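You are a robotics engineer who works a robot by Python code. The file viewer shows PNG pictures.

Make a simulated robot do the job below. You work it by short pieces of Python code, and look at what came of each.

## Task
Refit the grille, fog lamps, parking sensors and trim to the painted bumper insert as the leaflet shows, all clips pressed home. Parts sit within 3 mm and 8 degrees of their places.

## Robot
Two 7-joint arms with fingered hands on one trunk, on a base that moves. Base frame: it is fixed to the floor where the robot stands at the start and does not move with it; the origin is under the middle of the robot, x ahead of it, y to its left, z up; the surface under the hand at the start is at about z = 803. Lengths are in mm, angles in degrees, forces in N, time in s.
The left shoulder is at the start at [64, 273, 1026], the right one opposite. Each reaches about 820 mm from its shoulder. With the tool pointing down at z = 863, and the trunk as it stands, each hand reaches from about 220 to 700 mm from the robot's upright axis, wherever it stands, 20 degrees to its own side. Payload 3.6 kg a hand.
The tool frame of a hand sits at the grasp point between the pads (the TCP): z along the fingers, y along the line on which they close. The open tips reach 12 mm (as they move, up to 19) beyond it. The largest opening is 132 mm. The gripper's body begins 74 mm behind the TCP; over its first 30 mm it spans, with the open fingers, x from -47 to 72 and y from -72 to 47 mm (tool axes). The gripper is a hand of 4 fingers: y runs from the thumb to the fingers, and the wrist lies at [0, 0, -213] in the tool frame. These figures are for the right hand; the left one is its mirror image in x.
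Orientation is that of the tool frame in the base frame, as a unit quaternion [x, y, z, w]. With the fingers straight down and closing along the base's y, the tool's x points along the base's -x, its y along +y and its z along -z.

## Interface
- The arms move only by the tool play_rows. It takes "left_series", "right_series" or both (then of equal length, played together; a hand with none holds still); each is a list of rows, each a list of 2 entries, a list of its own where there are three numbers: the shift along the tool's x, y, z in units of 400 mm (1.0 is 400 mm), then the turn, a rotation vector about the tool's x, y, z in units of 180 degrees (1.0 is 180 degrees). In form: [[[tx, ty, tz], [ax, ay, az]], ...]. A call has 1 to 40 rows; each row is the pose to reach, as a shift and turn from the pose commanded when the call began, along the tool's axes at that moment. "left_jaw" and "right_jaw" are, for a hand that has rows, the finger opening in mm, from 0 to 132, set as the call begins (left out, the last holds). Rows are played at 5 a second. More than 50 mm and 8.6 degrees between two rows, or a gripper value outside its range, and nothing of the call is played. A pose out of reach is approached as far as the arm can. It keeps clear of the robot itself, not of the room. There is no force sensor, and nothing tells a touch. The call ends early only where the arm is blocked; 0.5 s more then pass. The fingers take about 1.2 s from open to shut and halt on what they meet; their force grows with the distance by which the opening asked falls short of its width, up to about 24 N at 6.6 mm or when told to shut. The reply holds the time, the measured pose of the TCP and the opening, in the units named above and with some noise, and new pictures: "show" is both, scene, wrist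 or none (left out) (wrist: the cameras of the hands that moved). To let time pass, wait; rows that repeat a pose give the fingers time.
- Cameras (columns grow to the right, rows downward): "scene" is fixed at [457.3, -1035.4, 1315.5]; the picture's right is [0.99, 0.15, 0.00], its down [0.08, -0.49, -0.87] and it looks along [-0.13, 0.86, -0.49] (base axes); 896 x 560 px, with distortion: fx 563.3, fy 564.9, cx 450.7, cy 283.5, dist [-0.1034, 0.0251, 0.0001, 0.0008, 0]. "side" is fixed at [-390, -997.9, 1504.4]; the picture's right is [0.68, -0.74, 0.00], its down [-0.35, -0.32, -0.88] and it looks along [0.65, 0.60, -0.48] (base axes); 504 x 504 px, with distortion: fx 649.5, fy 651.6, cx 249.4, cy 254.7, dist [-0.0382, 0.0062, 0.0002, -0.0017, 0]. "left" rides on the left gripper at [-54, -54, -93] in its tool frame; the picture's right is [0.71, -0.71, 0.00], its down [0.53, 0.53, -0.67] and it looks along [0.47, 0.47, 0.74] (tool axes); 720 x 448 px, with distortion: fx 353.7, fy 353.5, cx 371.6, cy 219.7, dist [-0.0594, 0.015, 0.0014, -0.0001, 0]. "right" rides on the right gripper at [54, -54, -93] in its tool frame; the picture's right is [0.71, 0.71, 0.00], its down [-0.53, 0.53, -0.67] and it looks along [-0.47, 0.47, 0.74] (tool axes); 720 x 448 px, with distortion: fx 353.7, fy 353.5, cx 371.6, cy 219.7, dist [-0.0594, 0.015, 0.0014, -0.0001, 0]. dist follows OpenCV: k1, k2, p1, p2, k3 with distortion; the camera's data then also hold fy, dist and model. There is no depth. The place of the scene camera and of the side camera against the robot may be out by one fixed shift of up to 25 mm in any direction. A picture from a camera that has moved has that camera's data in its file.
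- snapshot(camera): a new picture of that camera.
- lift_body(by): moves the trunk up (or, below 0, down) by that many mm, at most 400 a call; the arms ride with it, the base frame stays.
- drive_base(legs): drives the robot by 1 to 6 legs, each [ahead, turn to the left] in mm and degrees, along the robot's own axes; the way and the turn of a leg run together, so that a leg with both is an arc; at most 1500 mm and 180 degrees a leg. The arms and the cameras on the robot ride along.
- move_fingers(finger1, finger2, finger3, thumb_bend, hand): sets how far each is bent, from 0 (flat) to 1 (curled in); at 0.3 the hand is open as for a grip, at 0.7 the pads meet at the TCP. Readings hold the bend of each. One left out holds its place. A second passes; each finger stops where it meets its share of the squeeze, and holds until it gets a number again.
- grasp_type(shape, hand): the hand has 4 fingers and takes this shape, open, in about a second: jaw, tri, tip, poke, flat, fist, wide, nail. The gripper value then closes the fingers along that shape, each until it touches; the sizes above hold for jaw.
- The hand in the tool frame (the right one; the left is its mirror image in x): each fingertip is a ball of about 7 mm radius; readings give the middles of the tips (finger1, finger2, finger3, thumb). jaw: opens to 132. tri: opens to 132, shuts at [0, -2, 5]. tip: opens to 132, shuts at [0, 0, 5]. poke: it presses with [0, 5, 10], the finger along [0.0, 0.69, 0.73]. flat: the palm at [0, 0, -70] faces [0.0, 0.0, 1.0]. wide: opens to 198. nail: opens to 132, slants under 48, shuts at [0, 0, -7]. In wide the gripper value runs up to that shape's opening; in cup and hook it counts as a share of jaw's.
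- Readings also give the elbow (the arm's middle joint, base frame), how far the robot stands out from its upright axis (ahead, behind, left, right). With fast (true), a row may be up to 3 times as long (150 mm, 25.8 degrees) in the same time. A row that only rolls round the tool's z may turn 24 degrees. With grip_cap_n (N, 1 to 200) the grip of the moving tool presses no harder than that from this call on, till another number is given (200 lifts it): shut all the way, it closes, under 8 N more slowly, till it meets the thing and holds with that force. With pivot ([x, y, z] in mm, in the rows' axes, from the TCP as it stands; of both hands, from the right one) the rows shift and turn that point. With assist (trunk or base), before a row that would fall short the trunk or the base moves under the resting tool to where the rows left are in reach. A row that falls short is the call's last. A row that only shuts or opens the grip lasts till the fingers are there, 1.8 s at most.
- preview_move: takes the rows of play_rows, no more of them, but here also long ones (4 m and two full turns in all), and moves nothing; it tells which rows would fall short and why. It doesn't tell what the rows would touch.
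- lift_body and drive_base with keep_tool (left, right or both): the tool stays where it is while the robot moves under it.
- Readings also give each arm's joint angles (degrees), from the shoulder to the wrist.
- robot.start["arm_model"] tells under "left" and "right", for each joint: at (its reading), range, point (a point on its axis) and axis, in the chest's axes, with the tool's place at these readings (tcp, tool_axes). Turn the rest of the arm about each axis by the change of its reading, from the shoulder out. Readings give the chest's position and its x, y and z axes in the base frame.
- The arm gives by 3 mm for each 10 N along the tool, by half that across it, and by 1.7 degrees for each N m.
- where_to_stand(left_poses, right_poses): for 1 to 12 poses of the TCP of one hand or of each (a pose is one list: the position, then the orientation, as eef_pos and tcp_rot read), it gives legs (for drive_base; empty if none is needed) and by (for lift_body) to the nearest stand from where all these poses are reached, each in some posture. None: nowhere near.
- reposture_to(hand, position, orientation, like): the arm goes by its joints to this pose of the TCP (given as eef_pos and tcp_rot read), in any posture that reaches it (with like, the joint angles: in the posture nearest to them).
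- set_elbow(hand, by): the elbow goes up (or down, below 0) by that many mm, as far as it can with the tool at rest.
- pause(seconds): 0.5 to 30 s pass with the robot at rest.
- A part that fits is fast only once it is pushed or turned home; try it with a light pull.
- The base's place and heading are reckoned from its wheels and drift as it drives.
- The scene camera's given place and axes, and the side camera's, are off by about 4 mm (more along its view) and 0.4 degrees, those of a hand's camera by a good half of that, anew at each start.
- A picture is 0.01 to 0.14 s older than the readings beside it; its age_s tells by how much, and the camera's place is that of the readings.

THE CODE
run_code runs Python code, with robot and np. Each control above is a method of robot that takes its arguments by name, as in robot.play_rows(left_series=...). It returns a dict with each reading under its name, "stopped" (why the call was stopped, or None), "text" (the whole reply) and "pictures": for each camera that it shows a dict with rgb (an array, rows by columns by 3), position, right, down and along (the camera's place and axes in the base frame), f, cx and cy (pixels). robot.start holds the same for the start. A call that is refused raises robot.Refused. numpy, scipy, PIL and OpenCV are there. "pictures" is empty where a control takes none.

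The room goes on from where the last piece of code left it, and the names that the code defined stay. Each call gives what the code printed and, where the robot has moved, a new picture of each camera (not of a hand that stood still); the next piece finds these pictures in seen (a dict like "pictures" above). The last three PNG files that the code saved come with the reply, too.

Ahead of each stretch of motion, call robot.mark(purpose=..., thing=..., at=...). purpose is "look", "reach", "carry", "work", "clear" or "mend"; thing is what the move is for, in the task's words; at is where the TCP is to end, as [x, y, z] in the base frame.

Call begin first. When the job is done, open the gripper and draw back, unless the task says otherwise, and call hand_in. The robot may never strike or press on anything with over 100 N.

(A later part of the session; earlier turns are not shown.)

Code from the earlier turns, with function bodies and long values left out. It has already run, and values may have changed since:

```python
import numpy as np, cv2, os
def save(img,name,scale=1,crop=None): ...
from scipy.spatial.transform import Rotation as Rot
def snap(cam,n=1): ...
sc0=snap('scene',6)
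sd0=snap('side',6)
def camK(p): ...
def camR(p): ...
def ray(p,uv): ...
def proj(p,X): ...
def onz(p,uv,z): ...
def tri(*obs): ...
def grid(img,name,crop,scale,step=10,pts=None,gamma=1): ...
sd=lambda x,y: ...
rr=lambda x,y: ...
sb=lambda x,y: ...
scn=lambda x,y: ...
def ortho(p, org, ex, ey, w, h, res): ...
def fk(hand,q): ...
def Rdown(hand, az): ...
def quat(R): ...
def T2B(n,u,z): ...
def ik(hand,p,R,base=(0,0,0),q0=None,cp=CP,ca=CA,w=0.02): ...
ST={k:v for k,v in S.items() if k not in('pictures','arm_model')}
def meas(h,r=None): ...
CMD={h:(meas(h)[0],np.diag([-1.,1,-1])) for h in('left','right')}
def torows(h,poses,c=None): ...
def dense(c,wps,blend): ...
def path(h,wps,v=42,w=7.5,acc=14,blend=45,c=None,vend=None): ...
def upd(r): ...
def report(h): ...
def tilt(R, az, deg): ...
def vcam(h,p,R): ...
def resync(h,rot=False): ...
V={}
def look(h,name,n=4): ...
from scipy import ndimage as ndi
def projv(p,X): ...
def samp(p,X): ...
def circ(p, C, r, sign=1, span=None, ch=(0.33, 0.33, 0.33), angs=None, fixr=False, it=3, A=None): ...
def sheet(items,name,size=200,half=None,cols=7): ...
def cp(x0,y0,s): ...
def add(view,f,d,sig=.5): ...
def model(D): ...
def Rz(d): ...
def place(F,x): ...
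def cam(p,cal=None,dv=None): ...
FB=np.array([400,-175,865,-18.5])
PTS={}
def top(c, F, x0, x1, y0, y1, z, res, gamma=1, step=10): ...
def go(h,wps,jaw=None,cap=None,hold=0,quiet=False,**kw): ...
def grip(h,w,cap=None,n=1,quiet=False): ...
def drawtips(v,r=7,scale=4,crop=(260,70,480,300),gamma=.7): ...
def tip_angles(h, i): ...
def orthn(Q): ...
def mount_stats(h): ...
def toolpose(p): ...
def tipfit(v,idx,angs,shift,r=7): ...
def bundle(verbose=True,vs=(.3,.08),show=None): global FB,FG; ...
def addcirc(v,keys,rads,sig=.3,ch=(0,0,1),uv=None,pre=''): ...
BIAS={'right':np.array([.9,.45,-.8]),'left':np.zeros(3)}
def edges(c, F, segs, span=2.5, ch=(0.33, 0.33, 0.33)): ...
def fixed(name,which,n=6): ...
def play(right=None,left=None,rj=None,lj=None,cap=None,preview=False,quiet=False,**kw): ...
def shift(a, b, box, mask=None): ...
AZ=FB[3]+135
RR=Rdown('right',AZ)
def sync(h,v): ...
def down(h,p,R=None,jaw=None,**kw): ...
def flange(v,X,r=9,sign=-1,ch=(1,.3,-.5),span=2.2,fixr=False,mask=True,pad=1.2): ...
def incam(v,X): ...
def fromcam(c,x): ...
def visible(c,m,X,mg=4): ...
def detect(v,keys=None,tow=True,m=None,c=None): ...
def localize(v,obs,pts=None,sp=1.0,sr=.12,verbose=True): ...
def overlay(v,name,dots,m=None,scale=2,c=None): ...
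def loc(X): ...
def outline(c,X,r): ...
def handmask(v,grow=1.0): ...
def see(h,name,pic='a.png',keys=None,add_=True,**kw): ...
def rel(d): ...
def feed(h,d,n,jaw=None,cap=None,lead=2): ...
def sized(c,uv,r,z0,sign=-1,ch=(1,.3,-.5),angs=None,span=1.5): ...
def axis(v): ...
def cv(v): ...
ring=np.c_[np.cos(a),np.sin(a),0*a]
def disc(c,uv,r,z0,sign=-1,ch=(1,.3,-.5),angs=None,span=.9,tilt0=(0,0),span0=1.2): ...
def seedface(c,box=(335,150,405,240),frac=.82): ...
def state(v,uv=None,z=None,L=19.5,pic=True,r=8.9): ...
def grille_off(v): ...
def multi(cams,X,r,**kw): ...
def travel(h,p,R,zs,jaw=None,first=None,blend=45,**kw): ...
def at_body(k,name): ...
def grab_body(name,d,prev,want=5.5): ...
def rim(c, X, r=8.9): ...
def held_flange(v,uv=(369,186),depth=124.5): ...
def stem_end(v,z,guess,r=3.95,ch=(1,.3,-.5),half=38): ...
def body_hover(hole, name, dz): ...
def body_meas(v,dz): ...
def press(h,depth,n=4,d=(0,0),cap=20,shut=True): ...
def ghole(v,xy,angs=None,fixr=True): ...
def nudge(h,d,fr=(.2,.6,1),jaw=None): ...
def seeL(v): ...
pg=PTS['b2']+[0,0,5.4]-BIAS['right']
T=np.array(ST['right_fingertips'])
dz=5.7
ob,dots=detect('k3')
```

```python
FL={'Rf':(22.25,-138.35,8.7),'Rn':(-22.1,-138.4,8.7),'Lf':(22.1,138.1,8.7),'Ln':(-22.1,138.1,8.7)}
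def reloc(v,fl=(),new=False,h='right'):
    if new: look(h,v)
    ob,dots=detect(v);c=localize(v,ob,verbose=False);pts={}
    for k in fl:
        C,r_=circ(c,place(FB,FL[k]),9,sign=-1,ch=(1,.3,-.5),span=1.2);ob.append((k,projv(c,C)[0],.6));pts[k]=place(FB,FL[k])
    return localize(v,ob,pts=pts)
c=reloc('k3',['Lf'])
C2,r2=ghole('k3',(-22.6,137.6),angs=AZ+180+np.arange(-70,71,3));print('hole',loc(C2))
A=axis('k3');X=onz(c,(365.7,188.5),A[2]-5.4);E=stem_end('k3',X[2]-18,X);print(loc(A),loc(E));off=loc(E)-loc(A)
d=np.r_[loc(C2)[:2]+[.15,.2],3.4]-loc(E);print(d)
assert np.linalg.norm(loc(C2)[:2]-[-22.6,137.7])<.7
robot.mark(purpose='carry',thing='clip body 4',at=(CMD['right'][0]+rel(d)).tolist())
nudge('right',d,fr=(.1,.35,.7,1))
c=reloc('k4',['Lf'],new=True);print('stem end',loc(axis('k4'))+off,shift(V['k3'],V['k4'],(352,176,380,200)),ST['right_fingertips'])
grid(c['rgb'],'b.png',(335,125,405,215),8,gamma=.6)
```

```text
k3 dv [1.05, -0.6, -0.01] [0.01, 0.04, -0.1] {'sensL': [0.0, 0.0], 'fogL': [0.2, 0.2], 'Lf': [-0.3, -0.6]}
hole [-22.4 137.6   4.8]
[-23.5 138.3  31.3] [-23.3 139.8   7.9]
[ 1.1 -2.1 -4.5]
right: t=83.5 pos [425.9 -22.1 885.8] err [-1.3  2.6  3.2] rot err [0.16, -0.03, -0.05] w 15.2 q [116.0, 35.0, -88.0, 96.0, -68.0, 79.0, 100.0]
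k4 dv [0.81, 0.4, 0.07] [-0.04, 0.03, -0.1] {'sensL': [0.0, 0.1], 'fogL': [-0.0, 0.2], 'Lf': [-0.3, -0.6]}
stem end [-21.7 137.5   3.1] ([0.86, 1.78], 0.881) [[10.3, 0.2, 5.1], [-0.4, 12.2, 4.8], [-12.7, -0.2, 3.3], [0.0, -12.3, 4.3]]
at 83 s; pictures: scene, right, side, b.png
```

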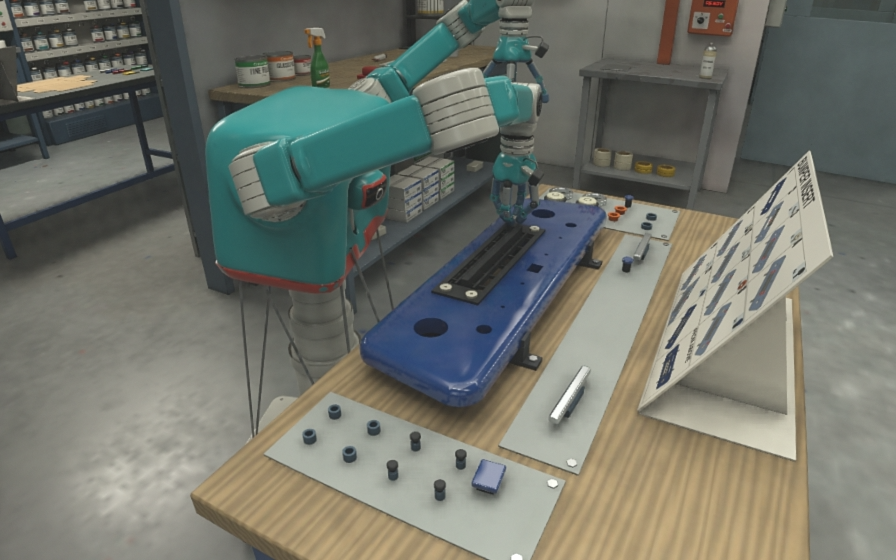

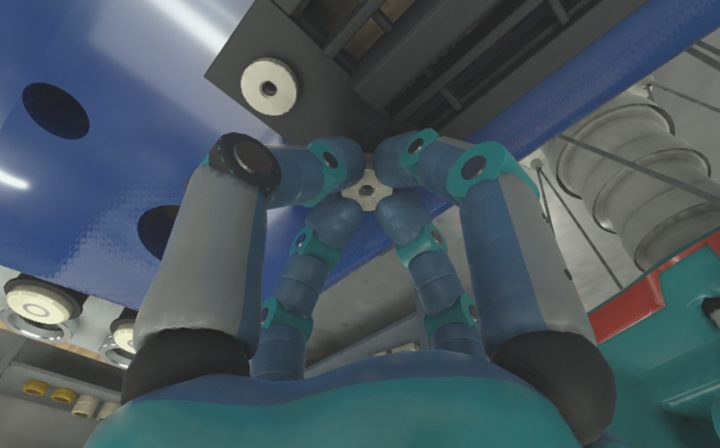

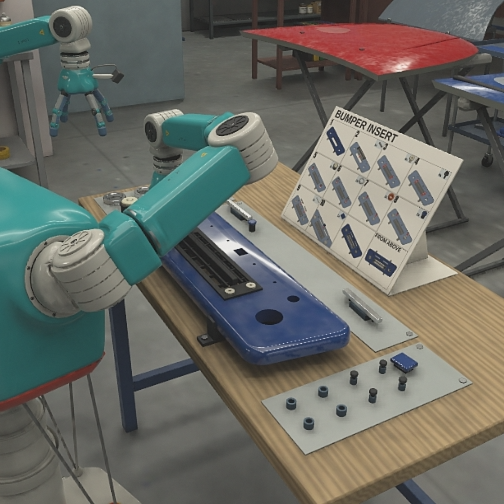

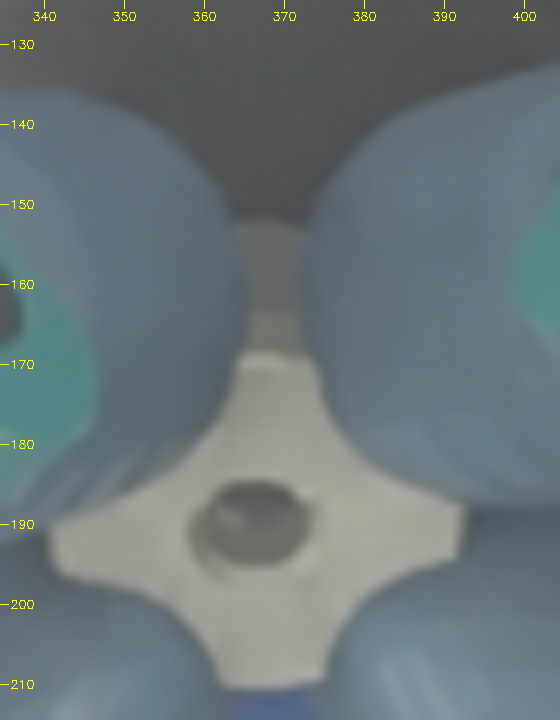

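```python
o=outline(c,C2,4.72);print('hole near edge',o[o[:,1].argmin()],projv(c,C2))
A=axis('k4')
for dz_ in(5.4,4.4,3.4):
    X=onz(c,(366.5,190.3),A[2]-dz_);E=stem_end('k4',X[2]-18,X,half=22);print(dz_,loc(X),loc(E))
grid(c['rgb'],'b.png',(350,140,385,175),24,gamma=.5,pts=o[::2])
```

```text
hole near edge [367.5 152.3] [[367.3 162.8]]
5.4 [-22.9 138.3  21.1] [-22.5 137.8   3.1]
4.4 [-22.4 137.8  22.1] [-22.1 137.4   4.1]
3.4 [-21.8 137.2  23.1] [-21.6 136.9   5.1]
at 83 s; pictures: b.png
```

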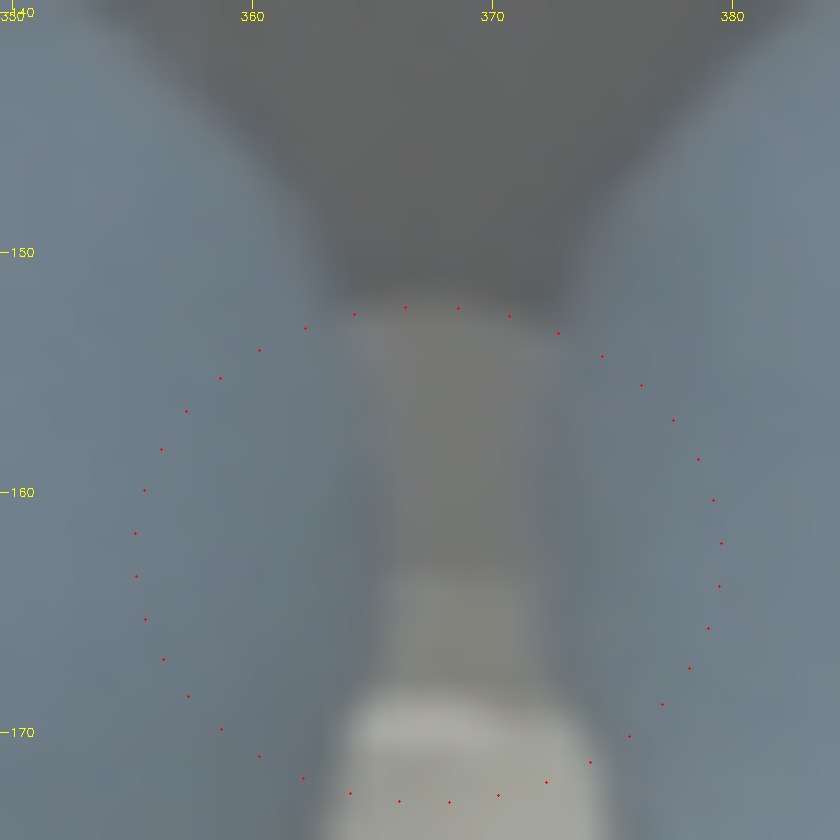

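```python
p0,R0=CMD['right'];dd=rel((-.45,.7,0))
r=play([(p0+dd+[0,0,z],R0) for z in(.6,0,-1.5)])
c=reloc('k5',['Lf'],new=True);print('stem end',loc(axis('k5'))+off,shift(V['k4'],V['k5'],(354,179,380,200)),ST['right_fingertips'])
o=outline(c,C2,4.72);print('hole near edge',o[o[:,1].argmin()])
grid(c['rgb'],'b.png',(335,125,405,215),8,gamma=.6,pts=o[::2])
```

```text
right: t=84.6 pos [426.1 -23.1 883.6] err [-0.9  0.8  2.5] rot err [0.16, -0.03, -0.05] w 15.0 q [116.0, 35.0, -88.0, 96.0, -68.0, 79.0, 100.0]
k5 dv [0.36, 1.19, 0.11] [-0.06, 0.04, -0.08] {'sensL': [0.0, 0.0], 'fogL': [0.0, 0.2], 'Lf': [-0.3, -0.3]}
stem end [-21.1 137.6   1.2] ([-5.95, 1.16], 0.749) [[8.4, 0.5, 3.0], [-0.5, 9.5, 3.5], [-12.7, -0.2, 3.3], [0.0, -12.3, 4.3]]
hole near edge [368.9 155.7]
at 85 s; pictures: scene, side, b.png
```

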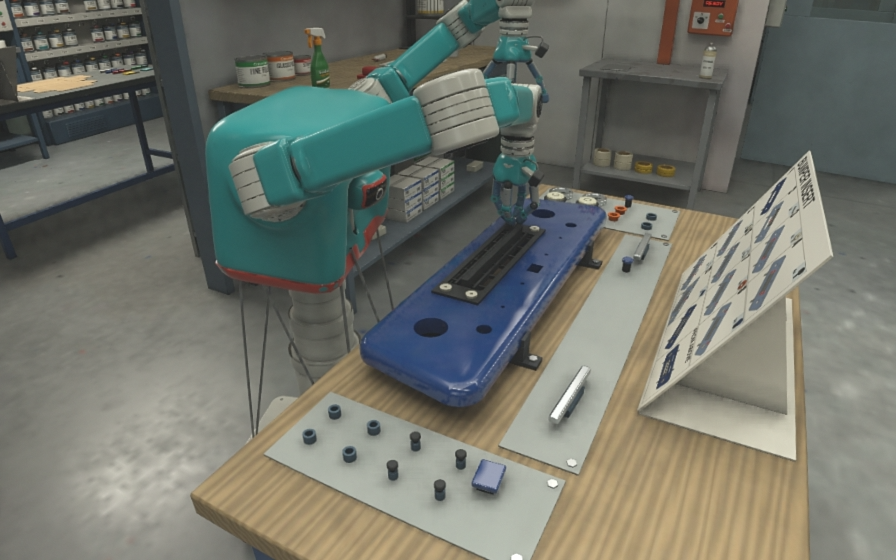

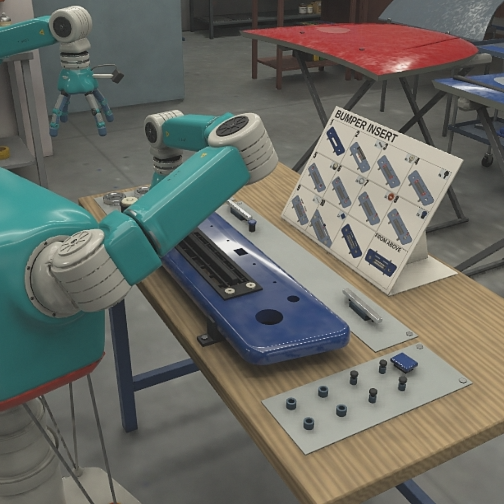

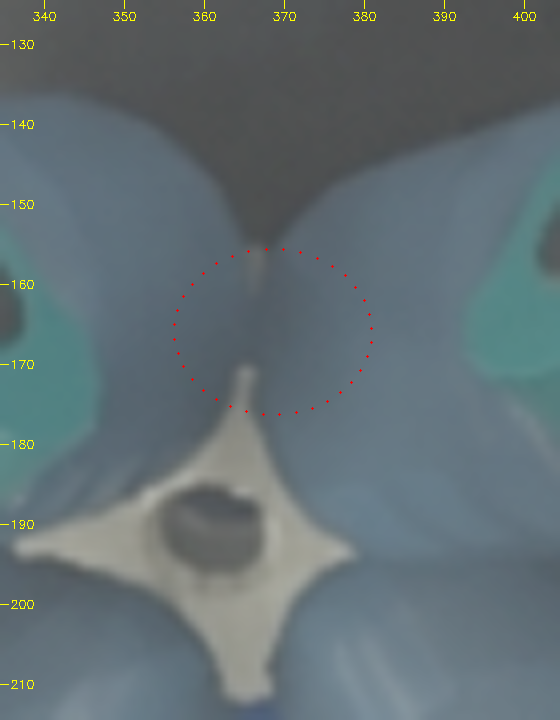

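```python
print(loc(axis('k5')))
grip('right',22)
c=reloc('k6',['Lf'],new=True);C,n=state('k6',L=18)
```

```text
[-21.2 136.   24.6]
right: t=85.9 pos [426.1 -23.1 884. ] err [-0.9  0.8  2.9] rot err [0.16, -0.03, -0.05] w 21.8 q [116.0, 35.0, -88.0, 96.0, -68.0, 79.0, 100.0]
k6 dv [0.28, 1.25, -0.05] [-0.03, 0.04, -0.09] {'sensL': [0.0, 0.1], 'Lf': [-0.2, -0.3]}
k6 axis [-21.2 136.1  24.9] flange [-20.3 138.3  17.1] lean [6.5 0.6] stem end [-22.3 138.1  -0.8] 0.076 [[17.5, 0.4, 5.8], [-0.5, 16.7, 4.8], [-16.8, 0.0, 4.9], [-0.6, -17.1, 5.0]]
at 86 s; pictures: scene, right, side, b.png
```

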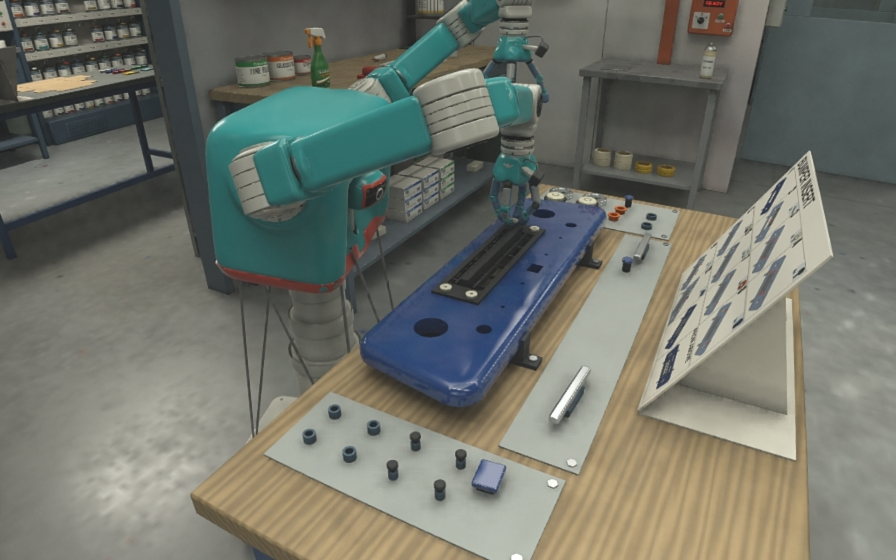

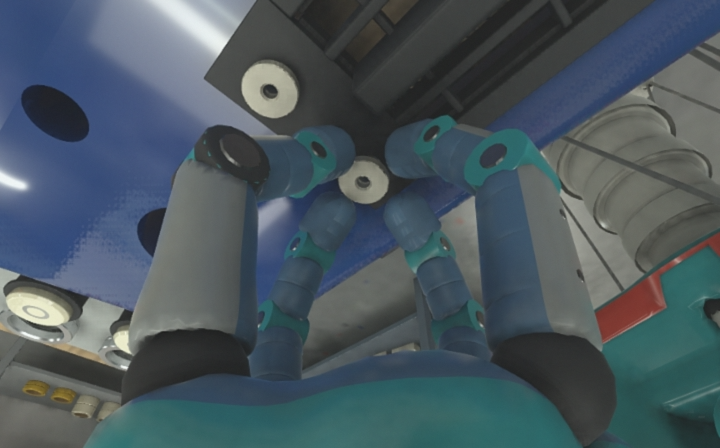

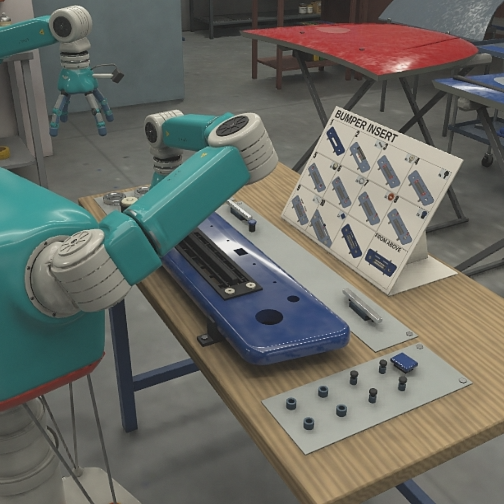

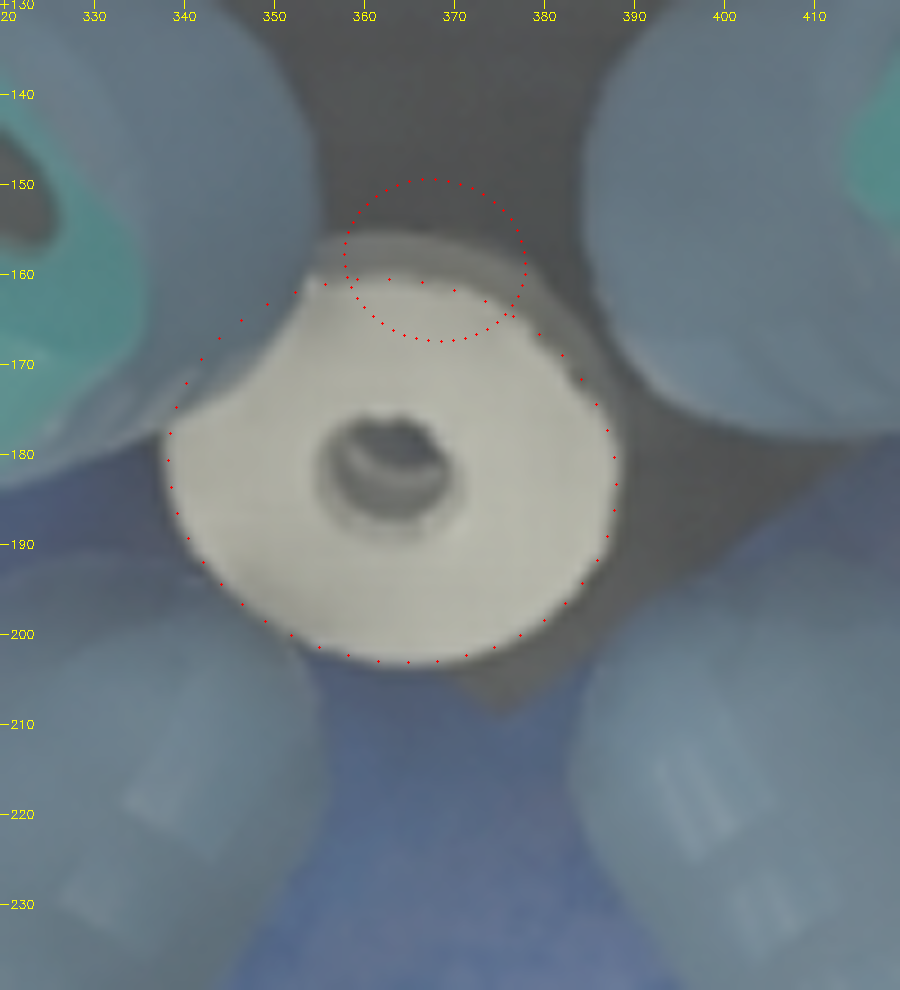

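```python
robot.mark(purpose='work',thing='clip body 4',at=(CMD['right'][0]+rel((-1.1,2,0))).tolist())
nudge('right',(-1.1,2.0,0),fr=(1,))
grip('right',0,cap=8)
c=reloc('k7',['Lf'],new=True);print(loc(axis('k7')),ST['right_fingertips'])
for z in(8.7,12,15,18):
    X=place(FB,(-22.1,138.2,z));print(z,'bore far edge',outline(c,X,2.4)[:,1].max().round(1),'flange near',outline(c,X,9)[:,1].min().round(1),'band',outline(c,X-[0,0,3],9)[:,1].min().round(1))
grid(c['rgb'],'b.png',(320,120,420,230),7,gamma=.6)
```

```text
right: t=86.5 pos [426.7 -20.  883.6] err [0.1 1.7 2.5] rot err [0.16, -0.03, -0.05] w 20.4 q [116.0, 35.0, -88.0, 96.0, -68.0, 79.0, 100.0]
right: t=87.8 pos [426.7 -20.  883.4] err [0.1 1.7 2.3] rot err [0.16, -0.03, -0.05] w 0.0 q [116.0, 35.0, -88.0, 96.0, -68.0, 79.0, 100.0]
k7 dv [0.25, 0.68, 0.59] [-0.08, 0.0, -0.08] {'sensL': [0.1, 0.1], 'fogL': [-0.3, 0.3], 'Lf': [-0.0, -0.6]}
[-22.5 138.1  25. ] [[6.2, 0.5, 6.5], [-0.1, 6.7, 6.5], [-7.4, -0.7, 7.0], [0.1, -6.0, 6.5]]
8.7 bore far edge 172.1 flange near 145.6 band 141.3
12 bore far edge 177.2 flange near 150.4 band 146.0
15 bore far edge 182.0 flange near 155.0 band 150.4
18 bore far edge 187.0 flange near 159.8 band 155.0
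at 88 s; pictures: scene, right, side, b.png
```

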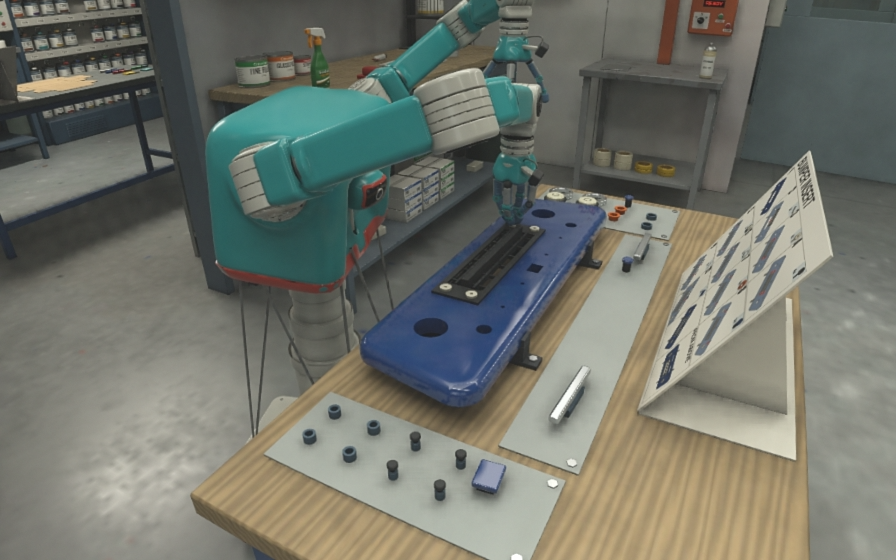

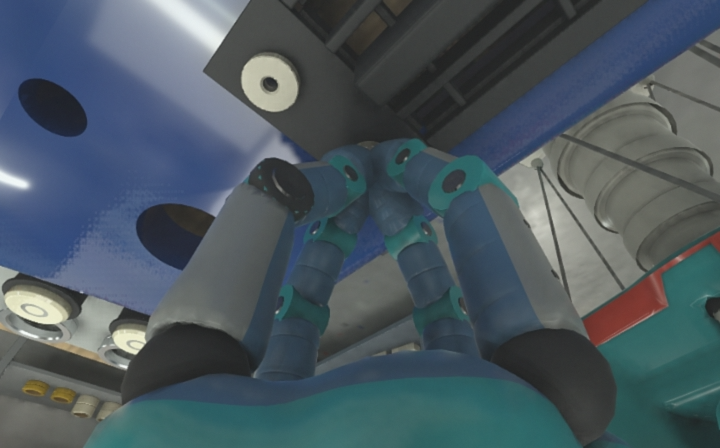

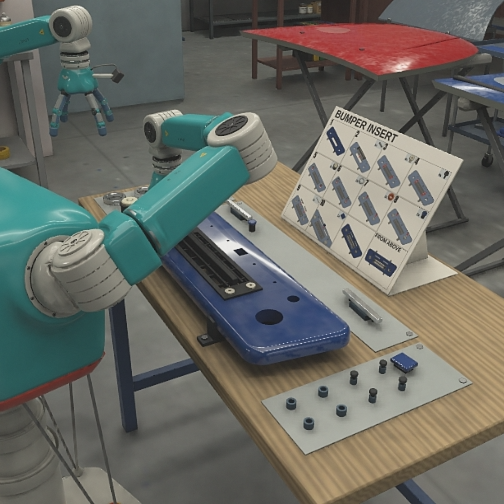

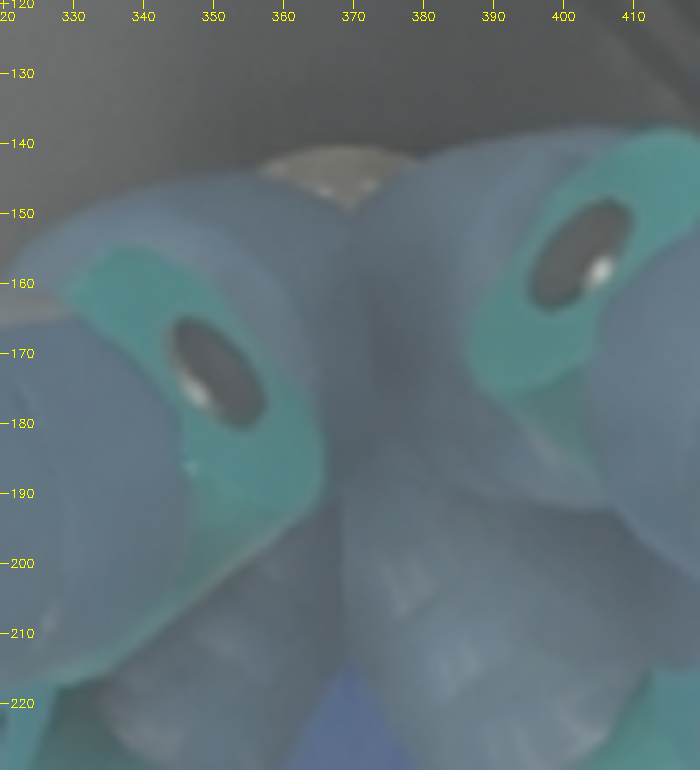

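```python
robot.mark(purpose='work',thing='clip body 4',at=(CMD['right'][0]+[0,0,-2]).tolist())
press('right',12.5,n=3,shut=False)
c=reloc('k8',['Lf'],new=True);print(loc(axis('k8')))
ims=[]
for v,k in(('h2','p2'),('h3','p1'),('h4','p2'),('h4','p1'),('h4','p4'),('i1','p1')):
    cc=cam(v);uv=projv(cc,PTS[k])[0];x0,y0=max(0,int(uv[0])-35),max(0,int(uv[1])-45)
    ims.append(grid(cc['rgb'],'a.png',(x0,y0,x0+90,y0+80),6,gamma=.6,pts=outline(cc,PTS[k],5.2)[::4]))
save(np.vstack([np.hstack(ims[:3]),np.hstack(ims[3:])]),'a.png')
save(np.hstack([grid(sc0['rgb'],'b.png',(378,425,478,505),9,gamma=.6),grid(sd0['rgb'],'b.png',(345,350,415,410),12,gamma=.6)]),'b.png')
```

```text
right: t=88.9 pos [427.2 -21.  881.3] err [ 0.6  0.7 12.7] rot err [0.31, -0.63, -0.12] w 0.0 q [116.0, 35.0, -88.0, 96.0, -69.0, 79.0, 100.0]
k8 dv [1.52, -0.08, 0.69] [-0.03, -0.05, -0.04] {'sensL': [0.0, 0.0], 'fogL': [-0.3, 0.1], 'Lf': [0.0, -0.4]}
[-22.3 138.6  22.7]
at 89 s; pictures: scene, side, a.png, b.png
```

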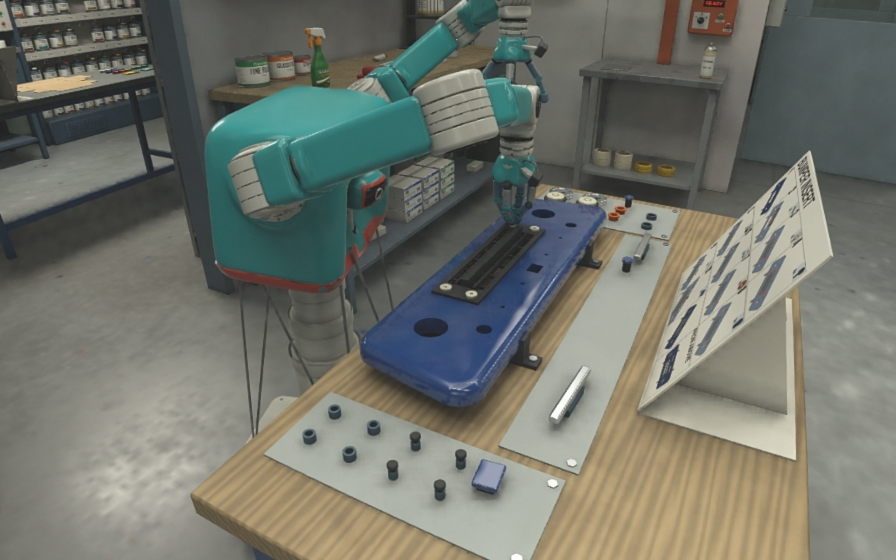

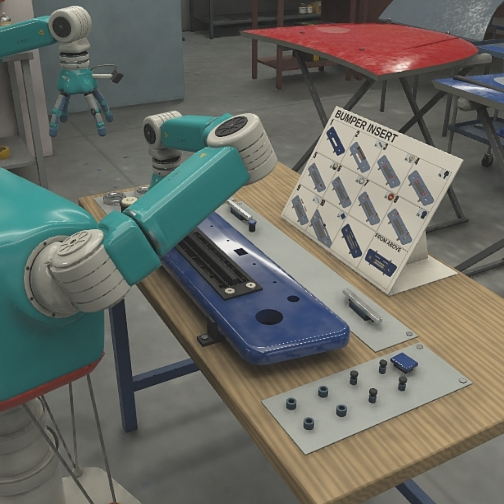

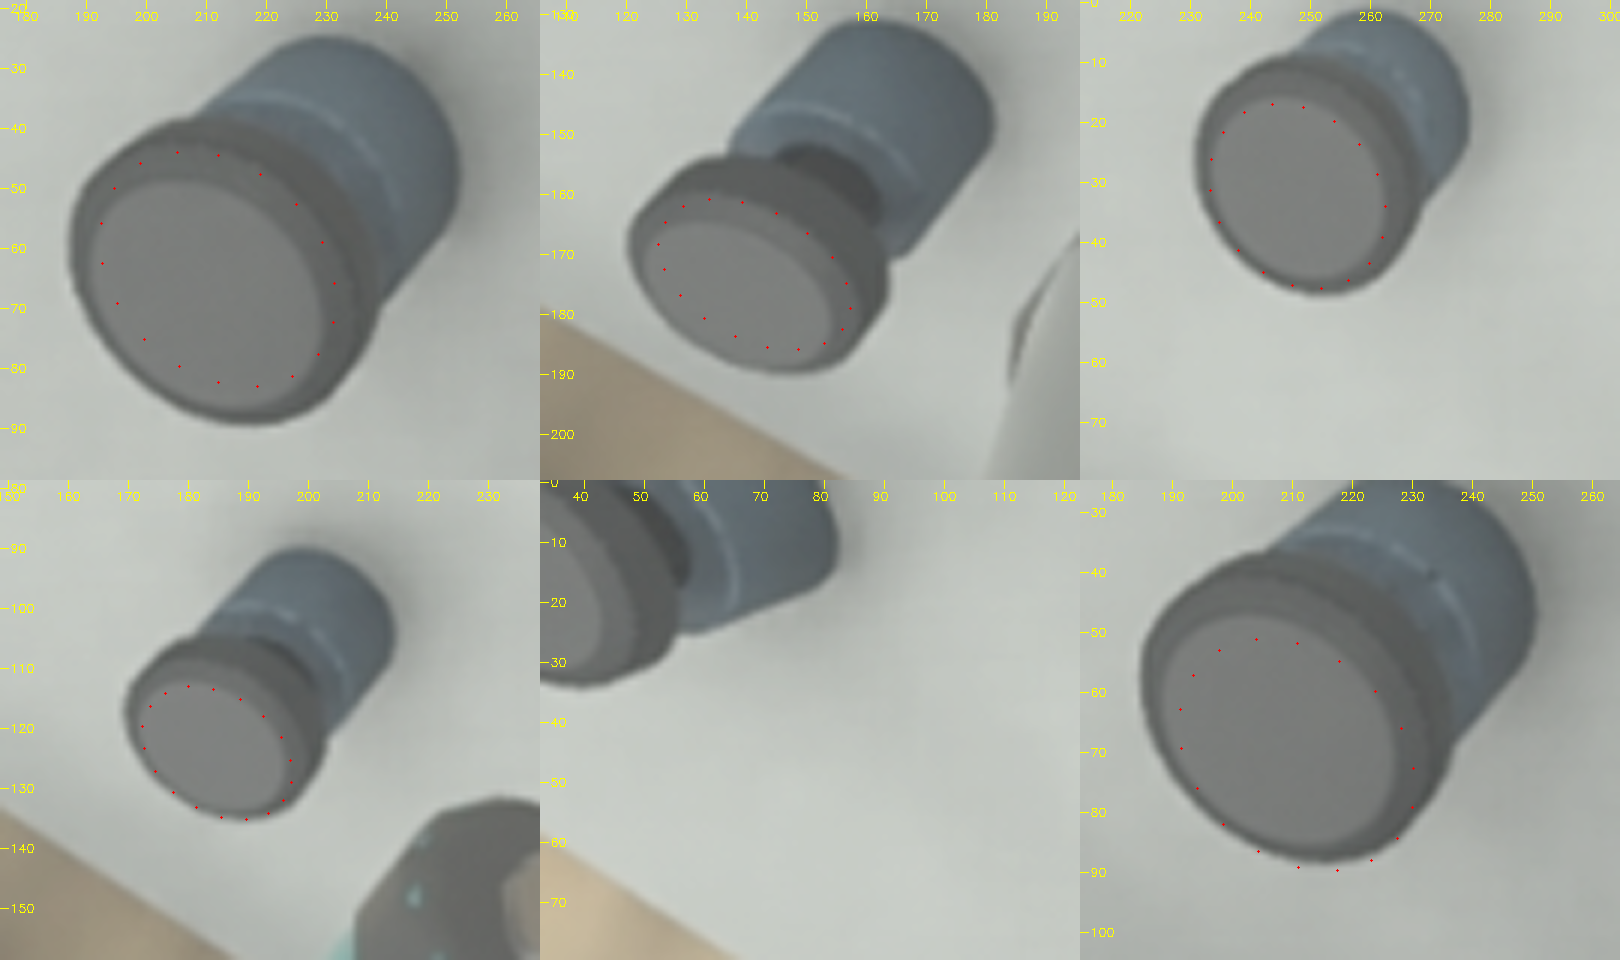

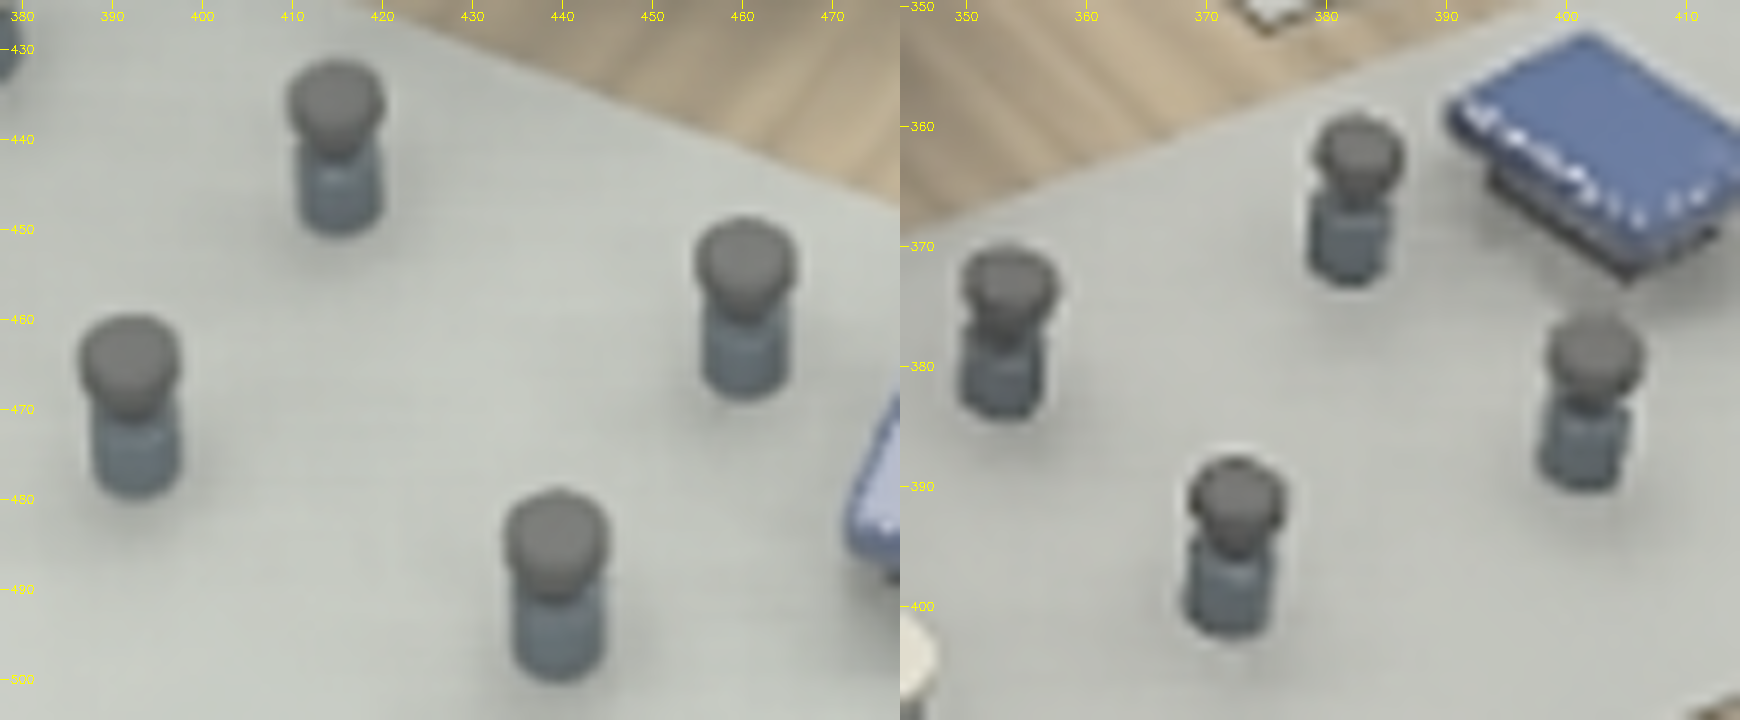

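```python
def at_pin(name,uv=None):
    look('right',name);c=cam(name);tp=(toolpose(name)[0][2]+meas('right')[0][2])/2;z=822.3+toolpose(name)[0][2]-tp
    if uv is None:
        I=c['rgb'].astype(float);g=(I.mean(2)>52)&(I.mean(2)<100)&(abs(I[...,2]-I[...,0])<9);g[:150]=0;g[235:]=0;g[:,:335]=0;g[:,405:]=0
        dt=ndi.distance_transform_edt(ndi.binary_opening(g,iterations=2));y,x=np.unravel_index(dt.argmax(),dt.shape);uv=(x,y)
    C,r_=circ(c,onz(c,uv,z),5.2,sign=-1,span=1.0,it=5);d=C-toolpose(name)[0]
    print('head-tcp',np.round(d,2).tolist(),'r',round(r_,2),'px',projv(c,C)[0],round(circ.res,3))
    grid(c['rgb'],'b.png',(310,120,430,240),7,pts=outline(c,C,r_)[::3],gamma=.6);return d
for k in('p1','p2','p3','p4'): PTS[k]=place(FB,({'p1':(73.9,-395.9),'p2':(74,-446.1),'p3':(133.8,-395.9),'p4':(134,-446.1)}[k]+(822.3-FB[2],)))
BIAS['right']=np.array([1.0,1.0,.6])
pg=PTS['p1']+[0,0,3.2]-BIAS['right']
robot.mark(purpose='reach',thing='clip pin 1',at=pg.tolist())
travel('right',pg,RR,910,jaw=30,first=(28,40),v=47)
d=at_pin('m1')
```

```text
right: t=93.1 pos [ 344.8 -555.7  825.8] err [0.2 1.4 0.9] rot err [0.09, 0.07, 0.04] w 29.6 q [90.0, 115.0, -95.0, 109.0, -76.0, 76.0, 29.0]
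head-tcp [0.17, 0.94, -3.76] r 5.04 px [367.5 189.3] 0.087
at 93 s; pictures: scene, right, side, b.png
```

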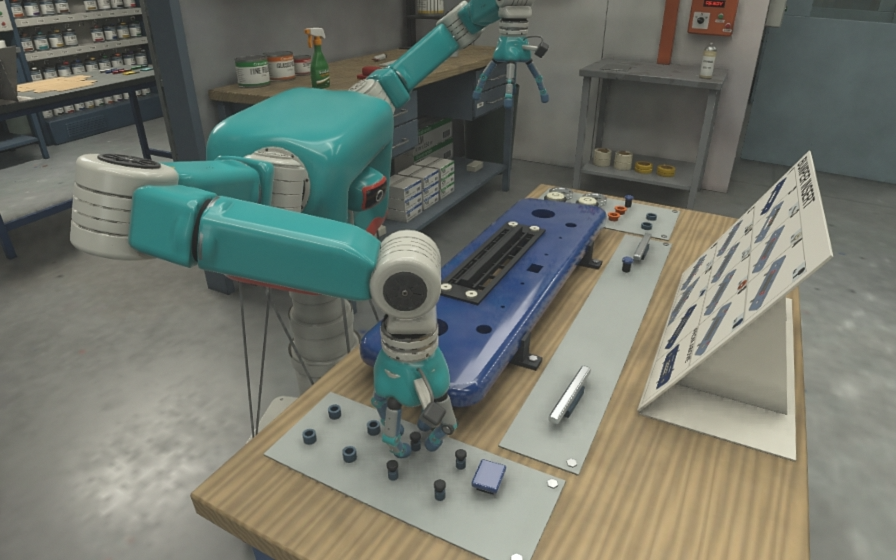

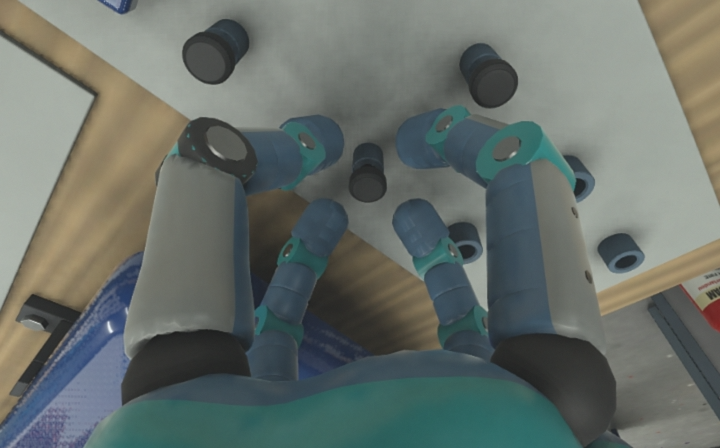

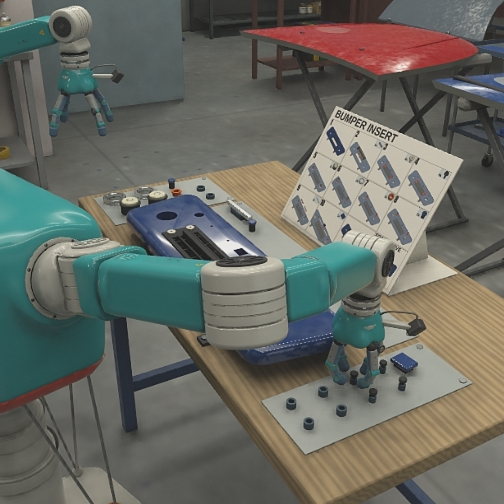

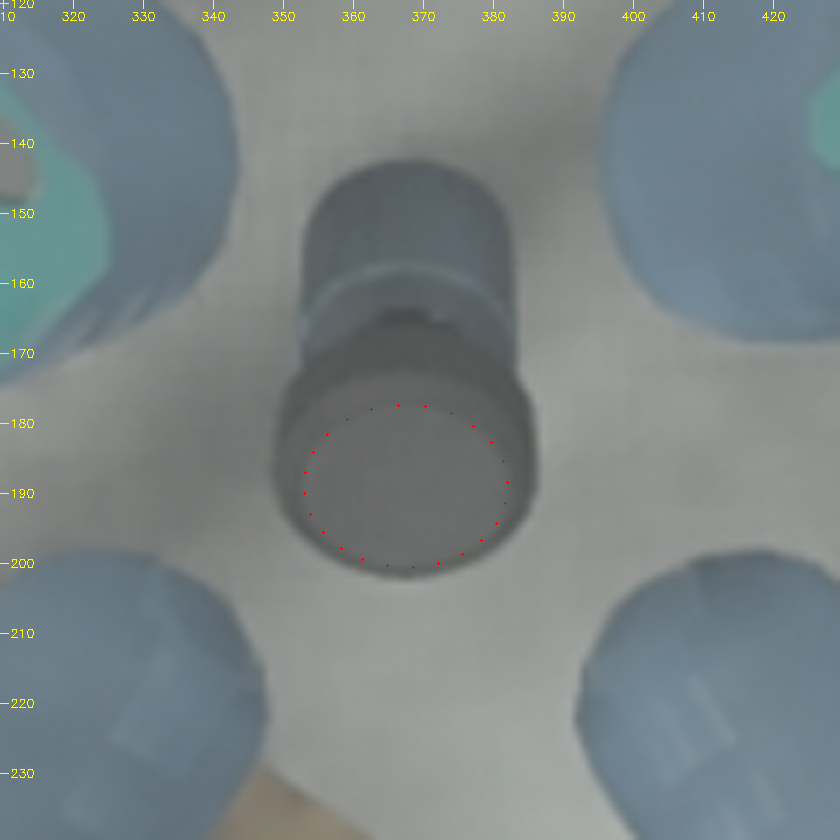

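```python
p0,R0=CMD['right']
r=play([(p0+[.55,.3,0],R0)],rj=0,cap=3)
look('right','m2');print(ST['right_fingertips'])
grid(V['m2']['rgb'],'b.png',(310,120,430,240),7,gamma=.6)
```

```text
right: t=94.6 pos [ 346.  -553.8  825.9] err [0.9 3.  1. ] rot err [0.09, 0.07, 0.04] w 8.9 q [90.0, 115.0, -95.0, 109.0, -76.0, 76.0, 29.0]
[[11.6, 0.1, 5.3], [0.0, 11.7, 5.2], [-10.7, 0.8, 5.2], [0.6, -9.7, 4.9]]
at 95 s; pictures: scene, right, side, b.png
```

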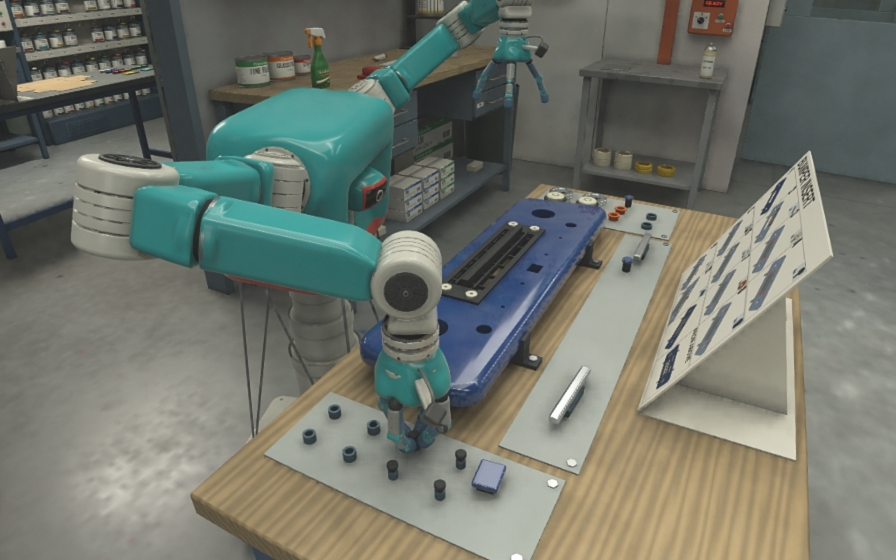

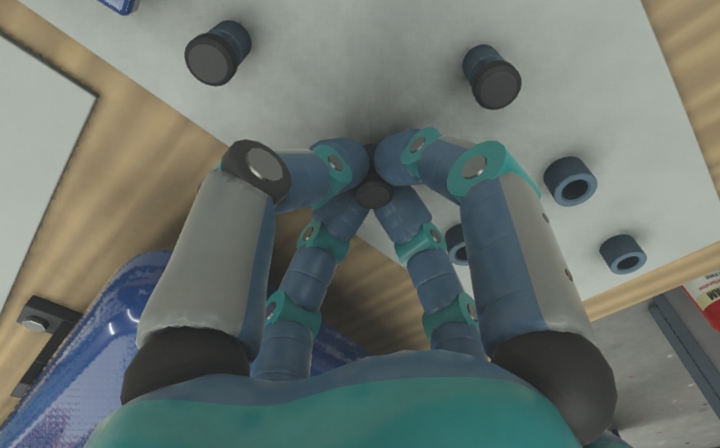

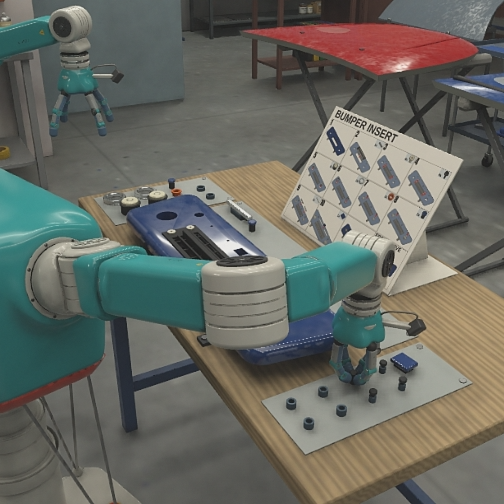

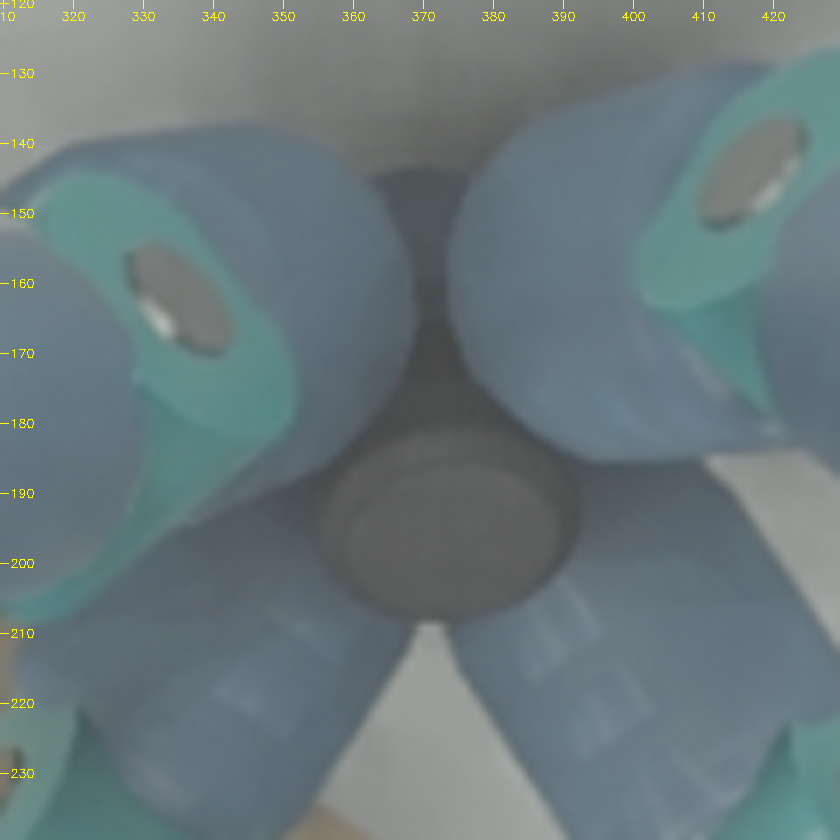

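```python
look('right','m2',n=12)
for v,uv,t0 in(('m1',(367.5,189.3),(0,0)),('m2',(374.3,196.5),(-6,-3))):
    c=cam(v);C,n,res=disc(c,uv,5.04,822.3+toolpose(v)[0][2]-825.9,ch=(.33,.33,.33),span=.5,span0=.7,tilt0=t0)
    print(v,'head-tcp',C-toolpose(v)[0],'lean',np.degrees(n)[:2],res,'end',C-19.5*n-toolpose(v)[0])
im=V['m2']['rgb'].astype(float);im=np.clip((im-20)*3.2,0,255).astype(np.uint8)
A_=Rot.align_vectors([n],[[0,0,1]])[0].as_matrix()
grid(im,'a.png',(340,135,410,220),12,pts=projv(c,C+5.04*ring@A_.T))
sc=fixed('tmpA','scene');sdd=fixed('tmpA2','side')
save(np.hstack([grid(sc['rgb'],'b.png',(385,410,445,460),13,gamma=.6),grid(sdd['rgb'],'b.png',(330,355,380,395),16,gamma=.6)[:640].repeat(1,0)][:1]),'b.png')
grid(sdd['rgb'],'c.png',(330,355,380,395),16,gamma=.6)
```

```text
m1 head-tcp [ 0.9 -0.5 -1.7] lean [-1.7  2.8] 0.03970820547439269 end [  1.4  -1.4 -21.2]
m2 head-tcp [-1.5 -0.8  1.5] lean [-9.4  4.7] 0.04732912697295255 end [  1.7  -2.4 -17.7]
at 95 s; pictures: a.png, b.png, c.png
```

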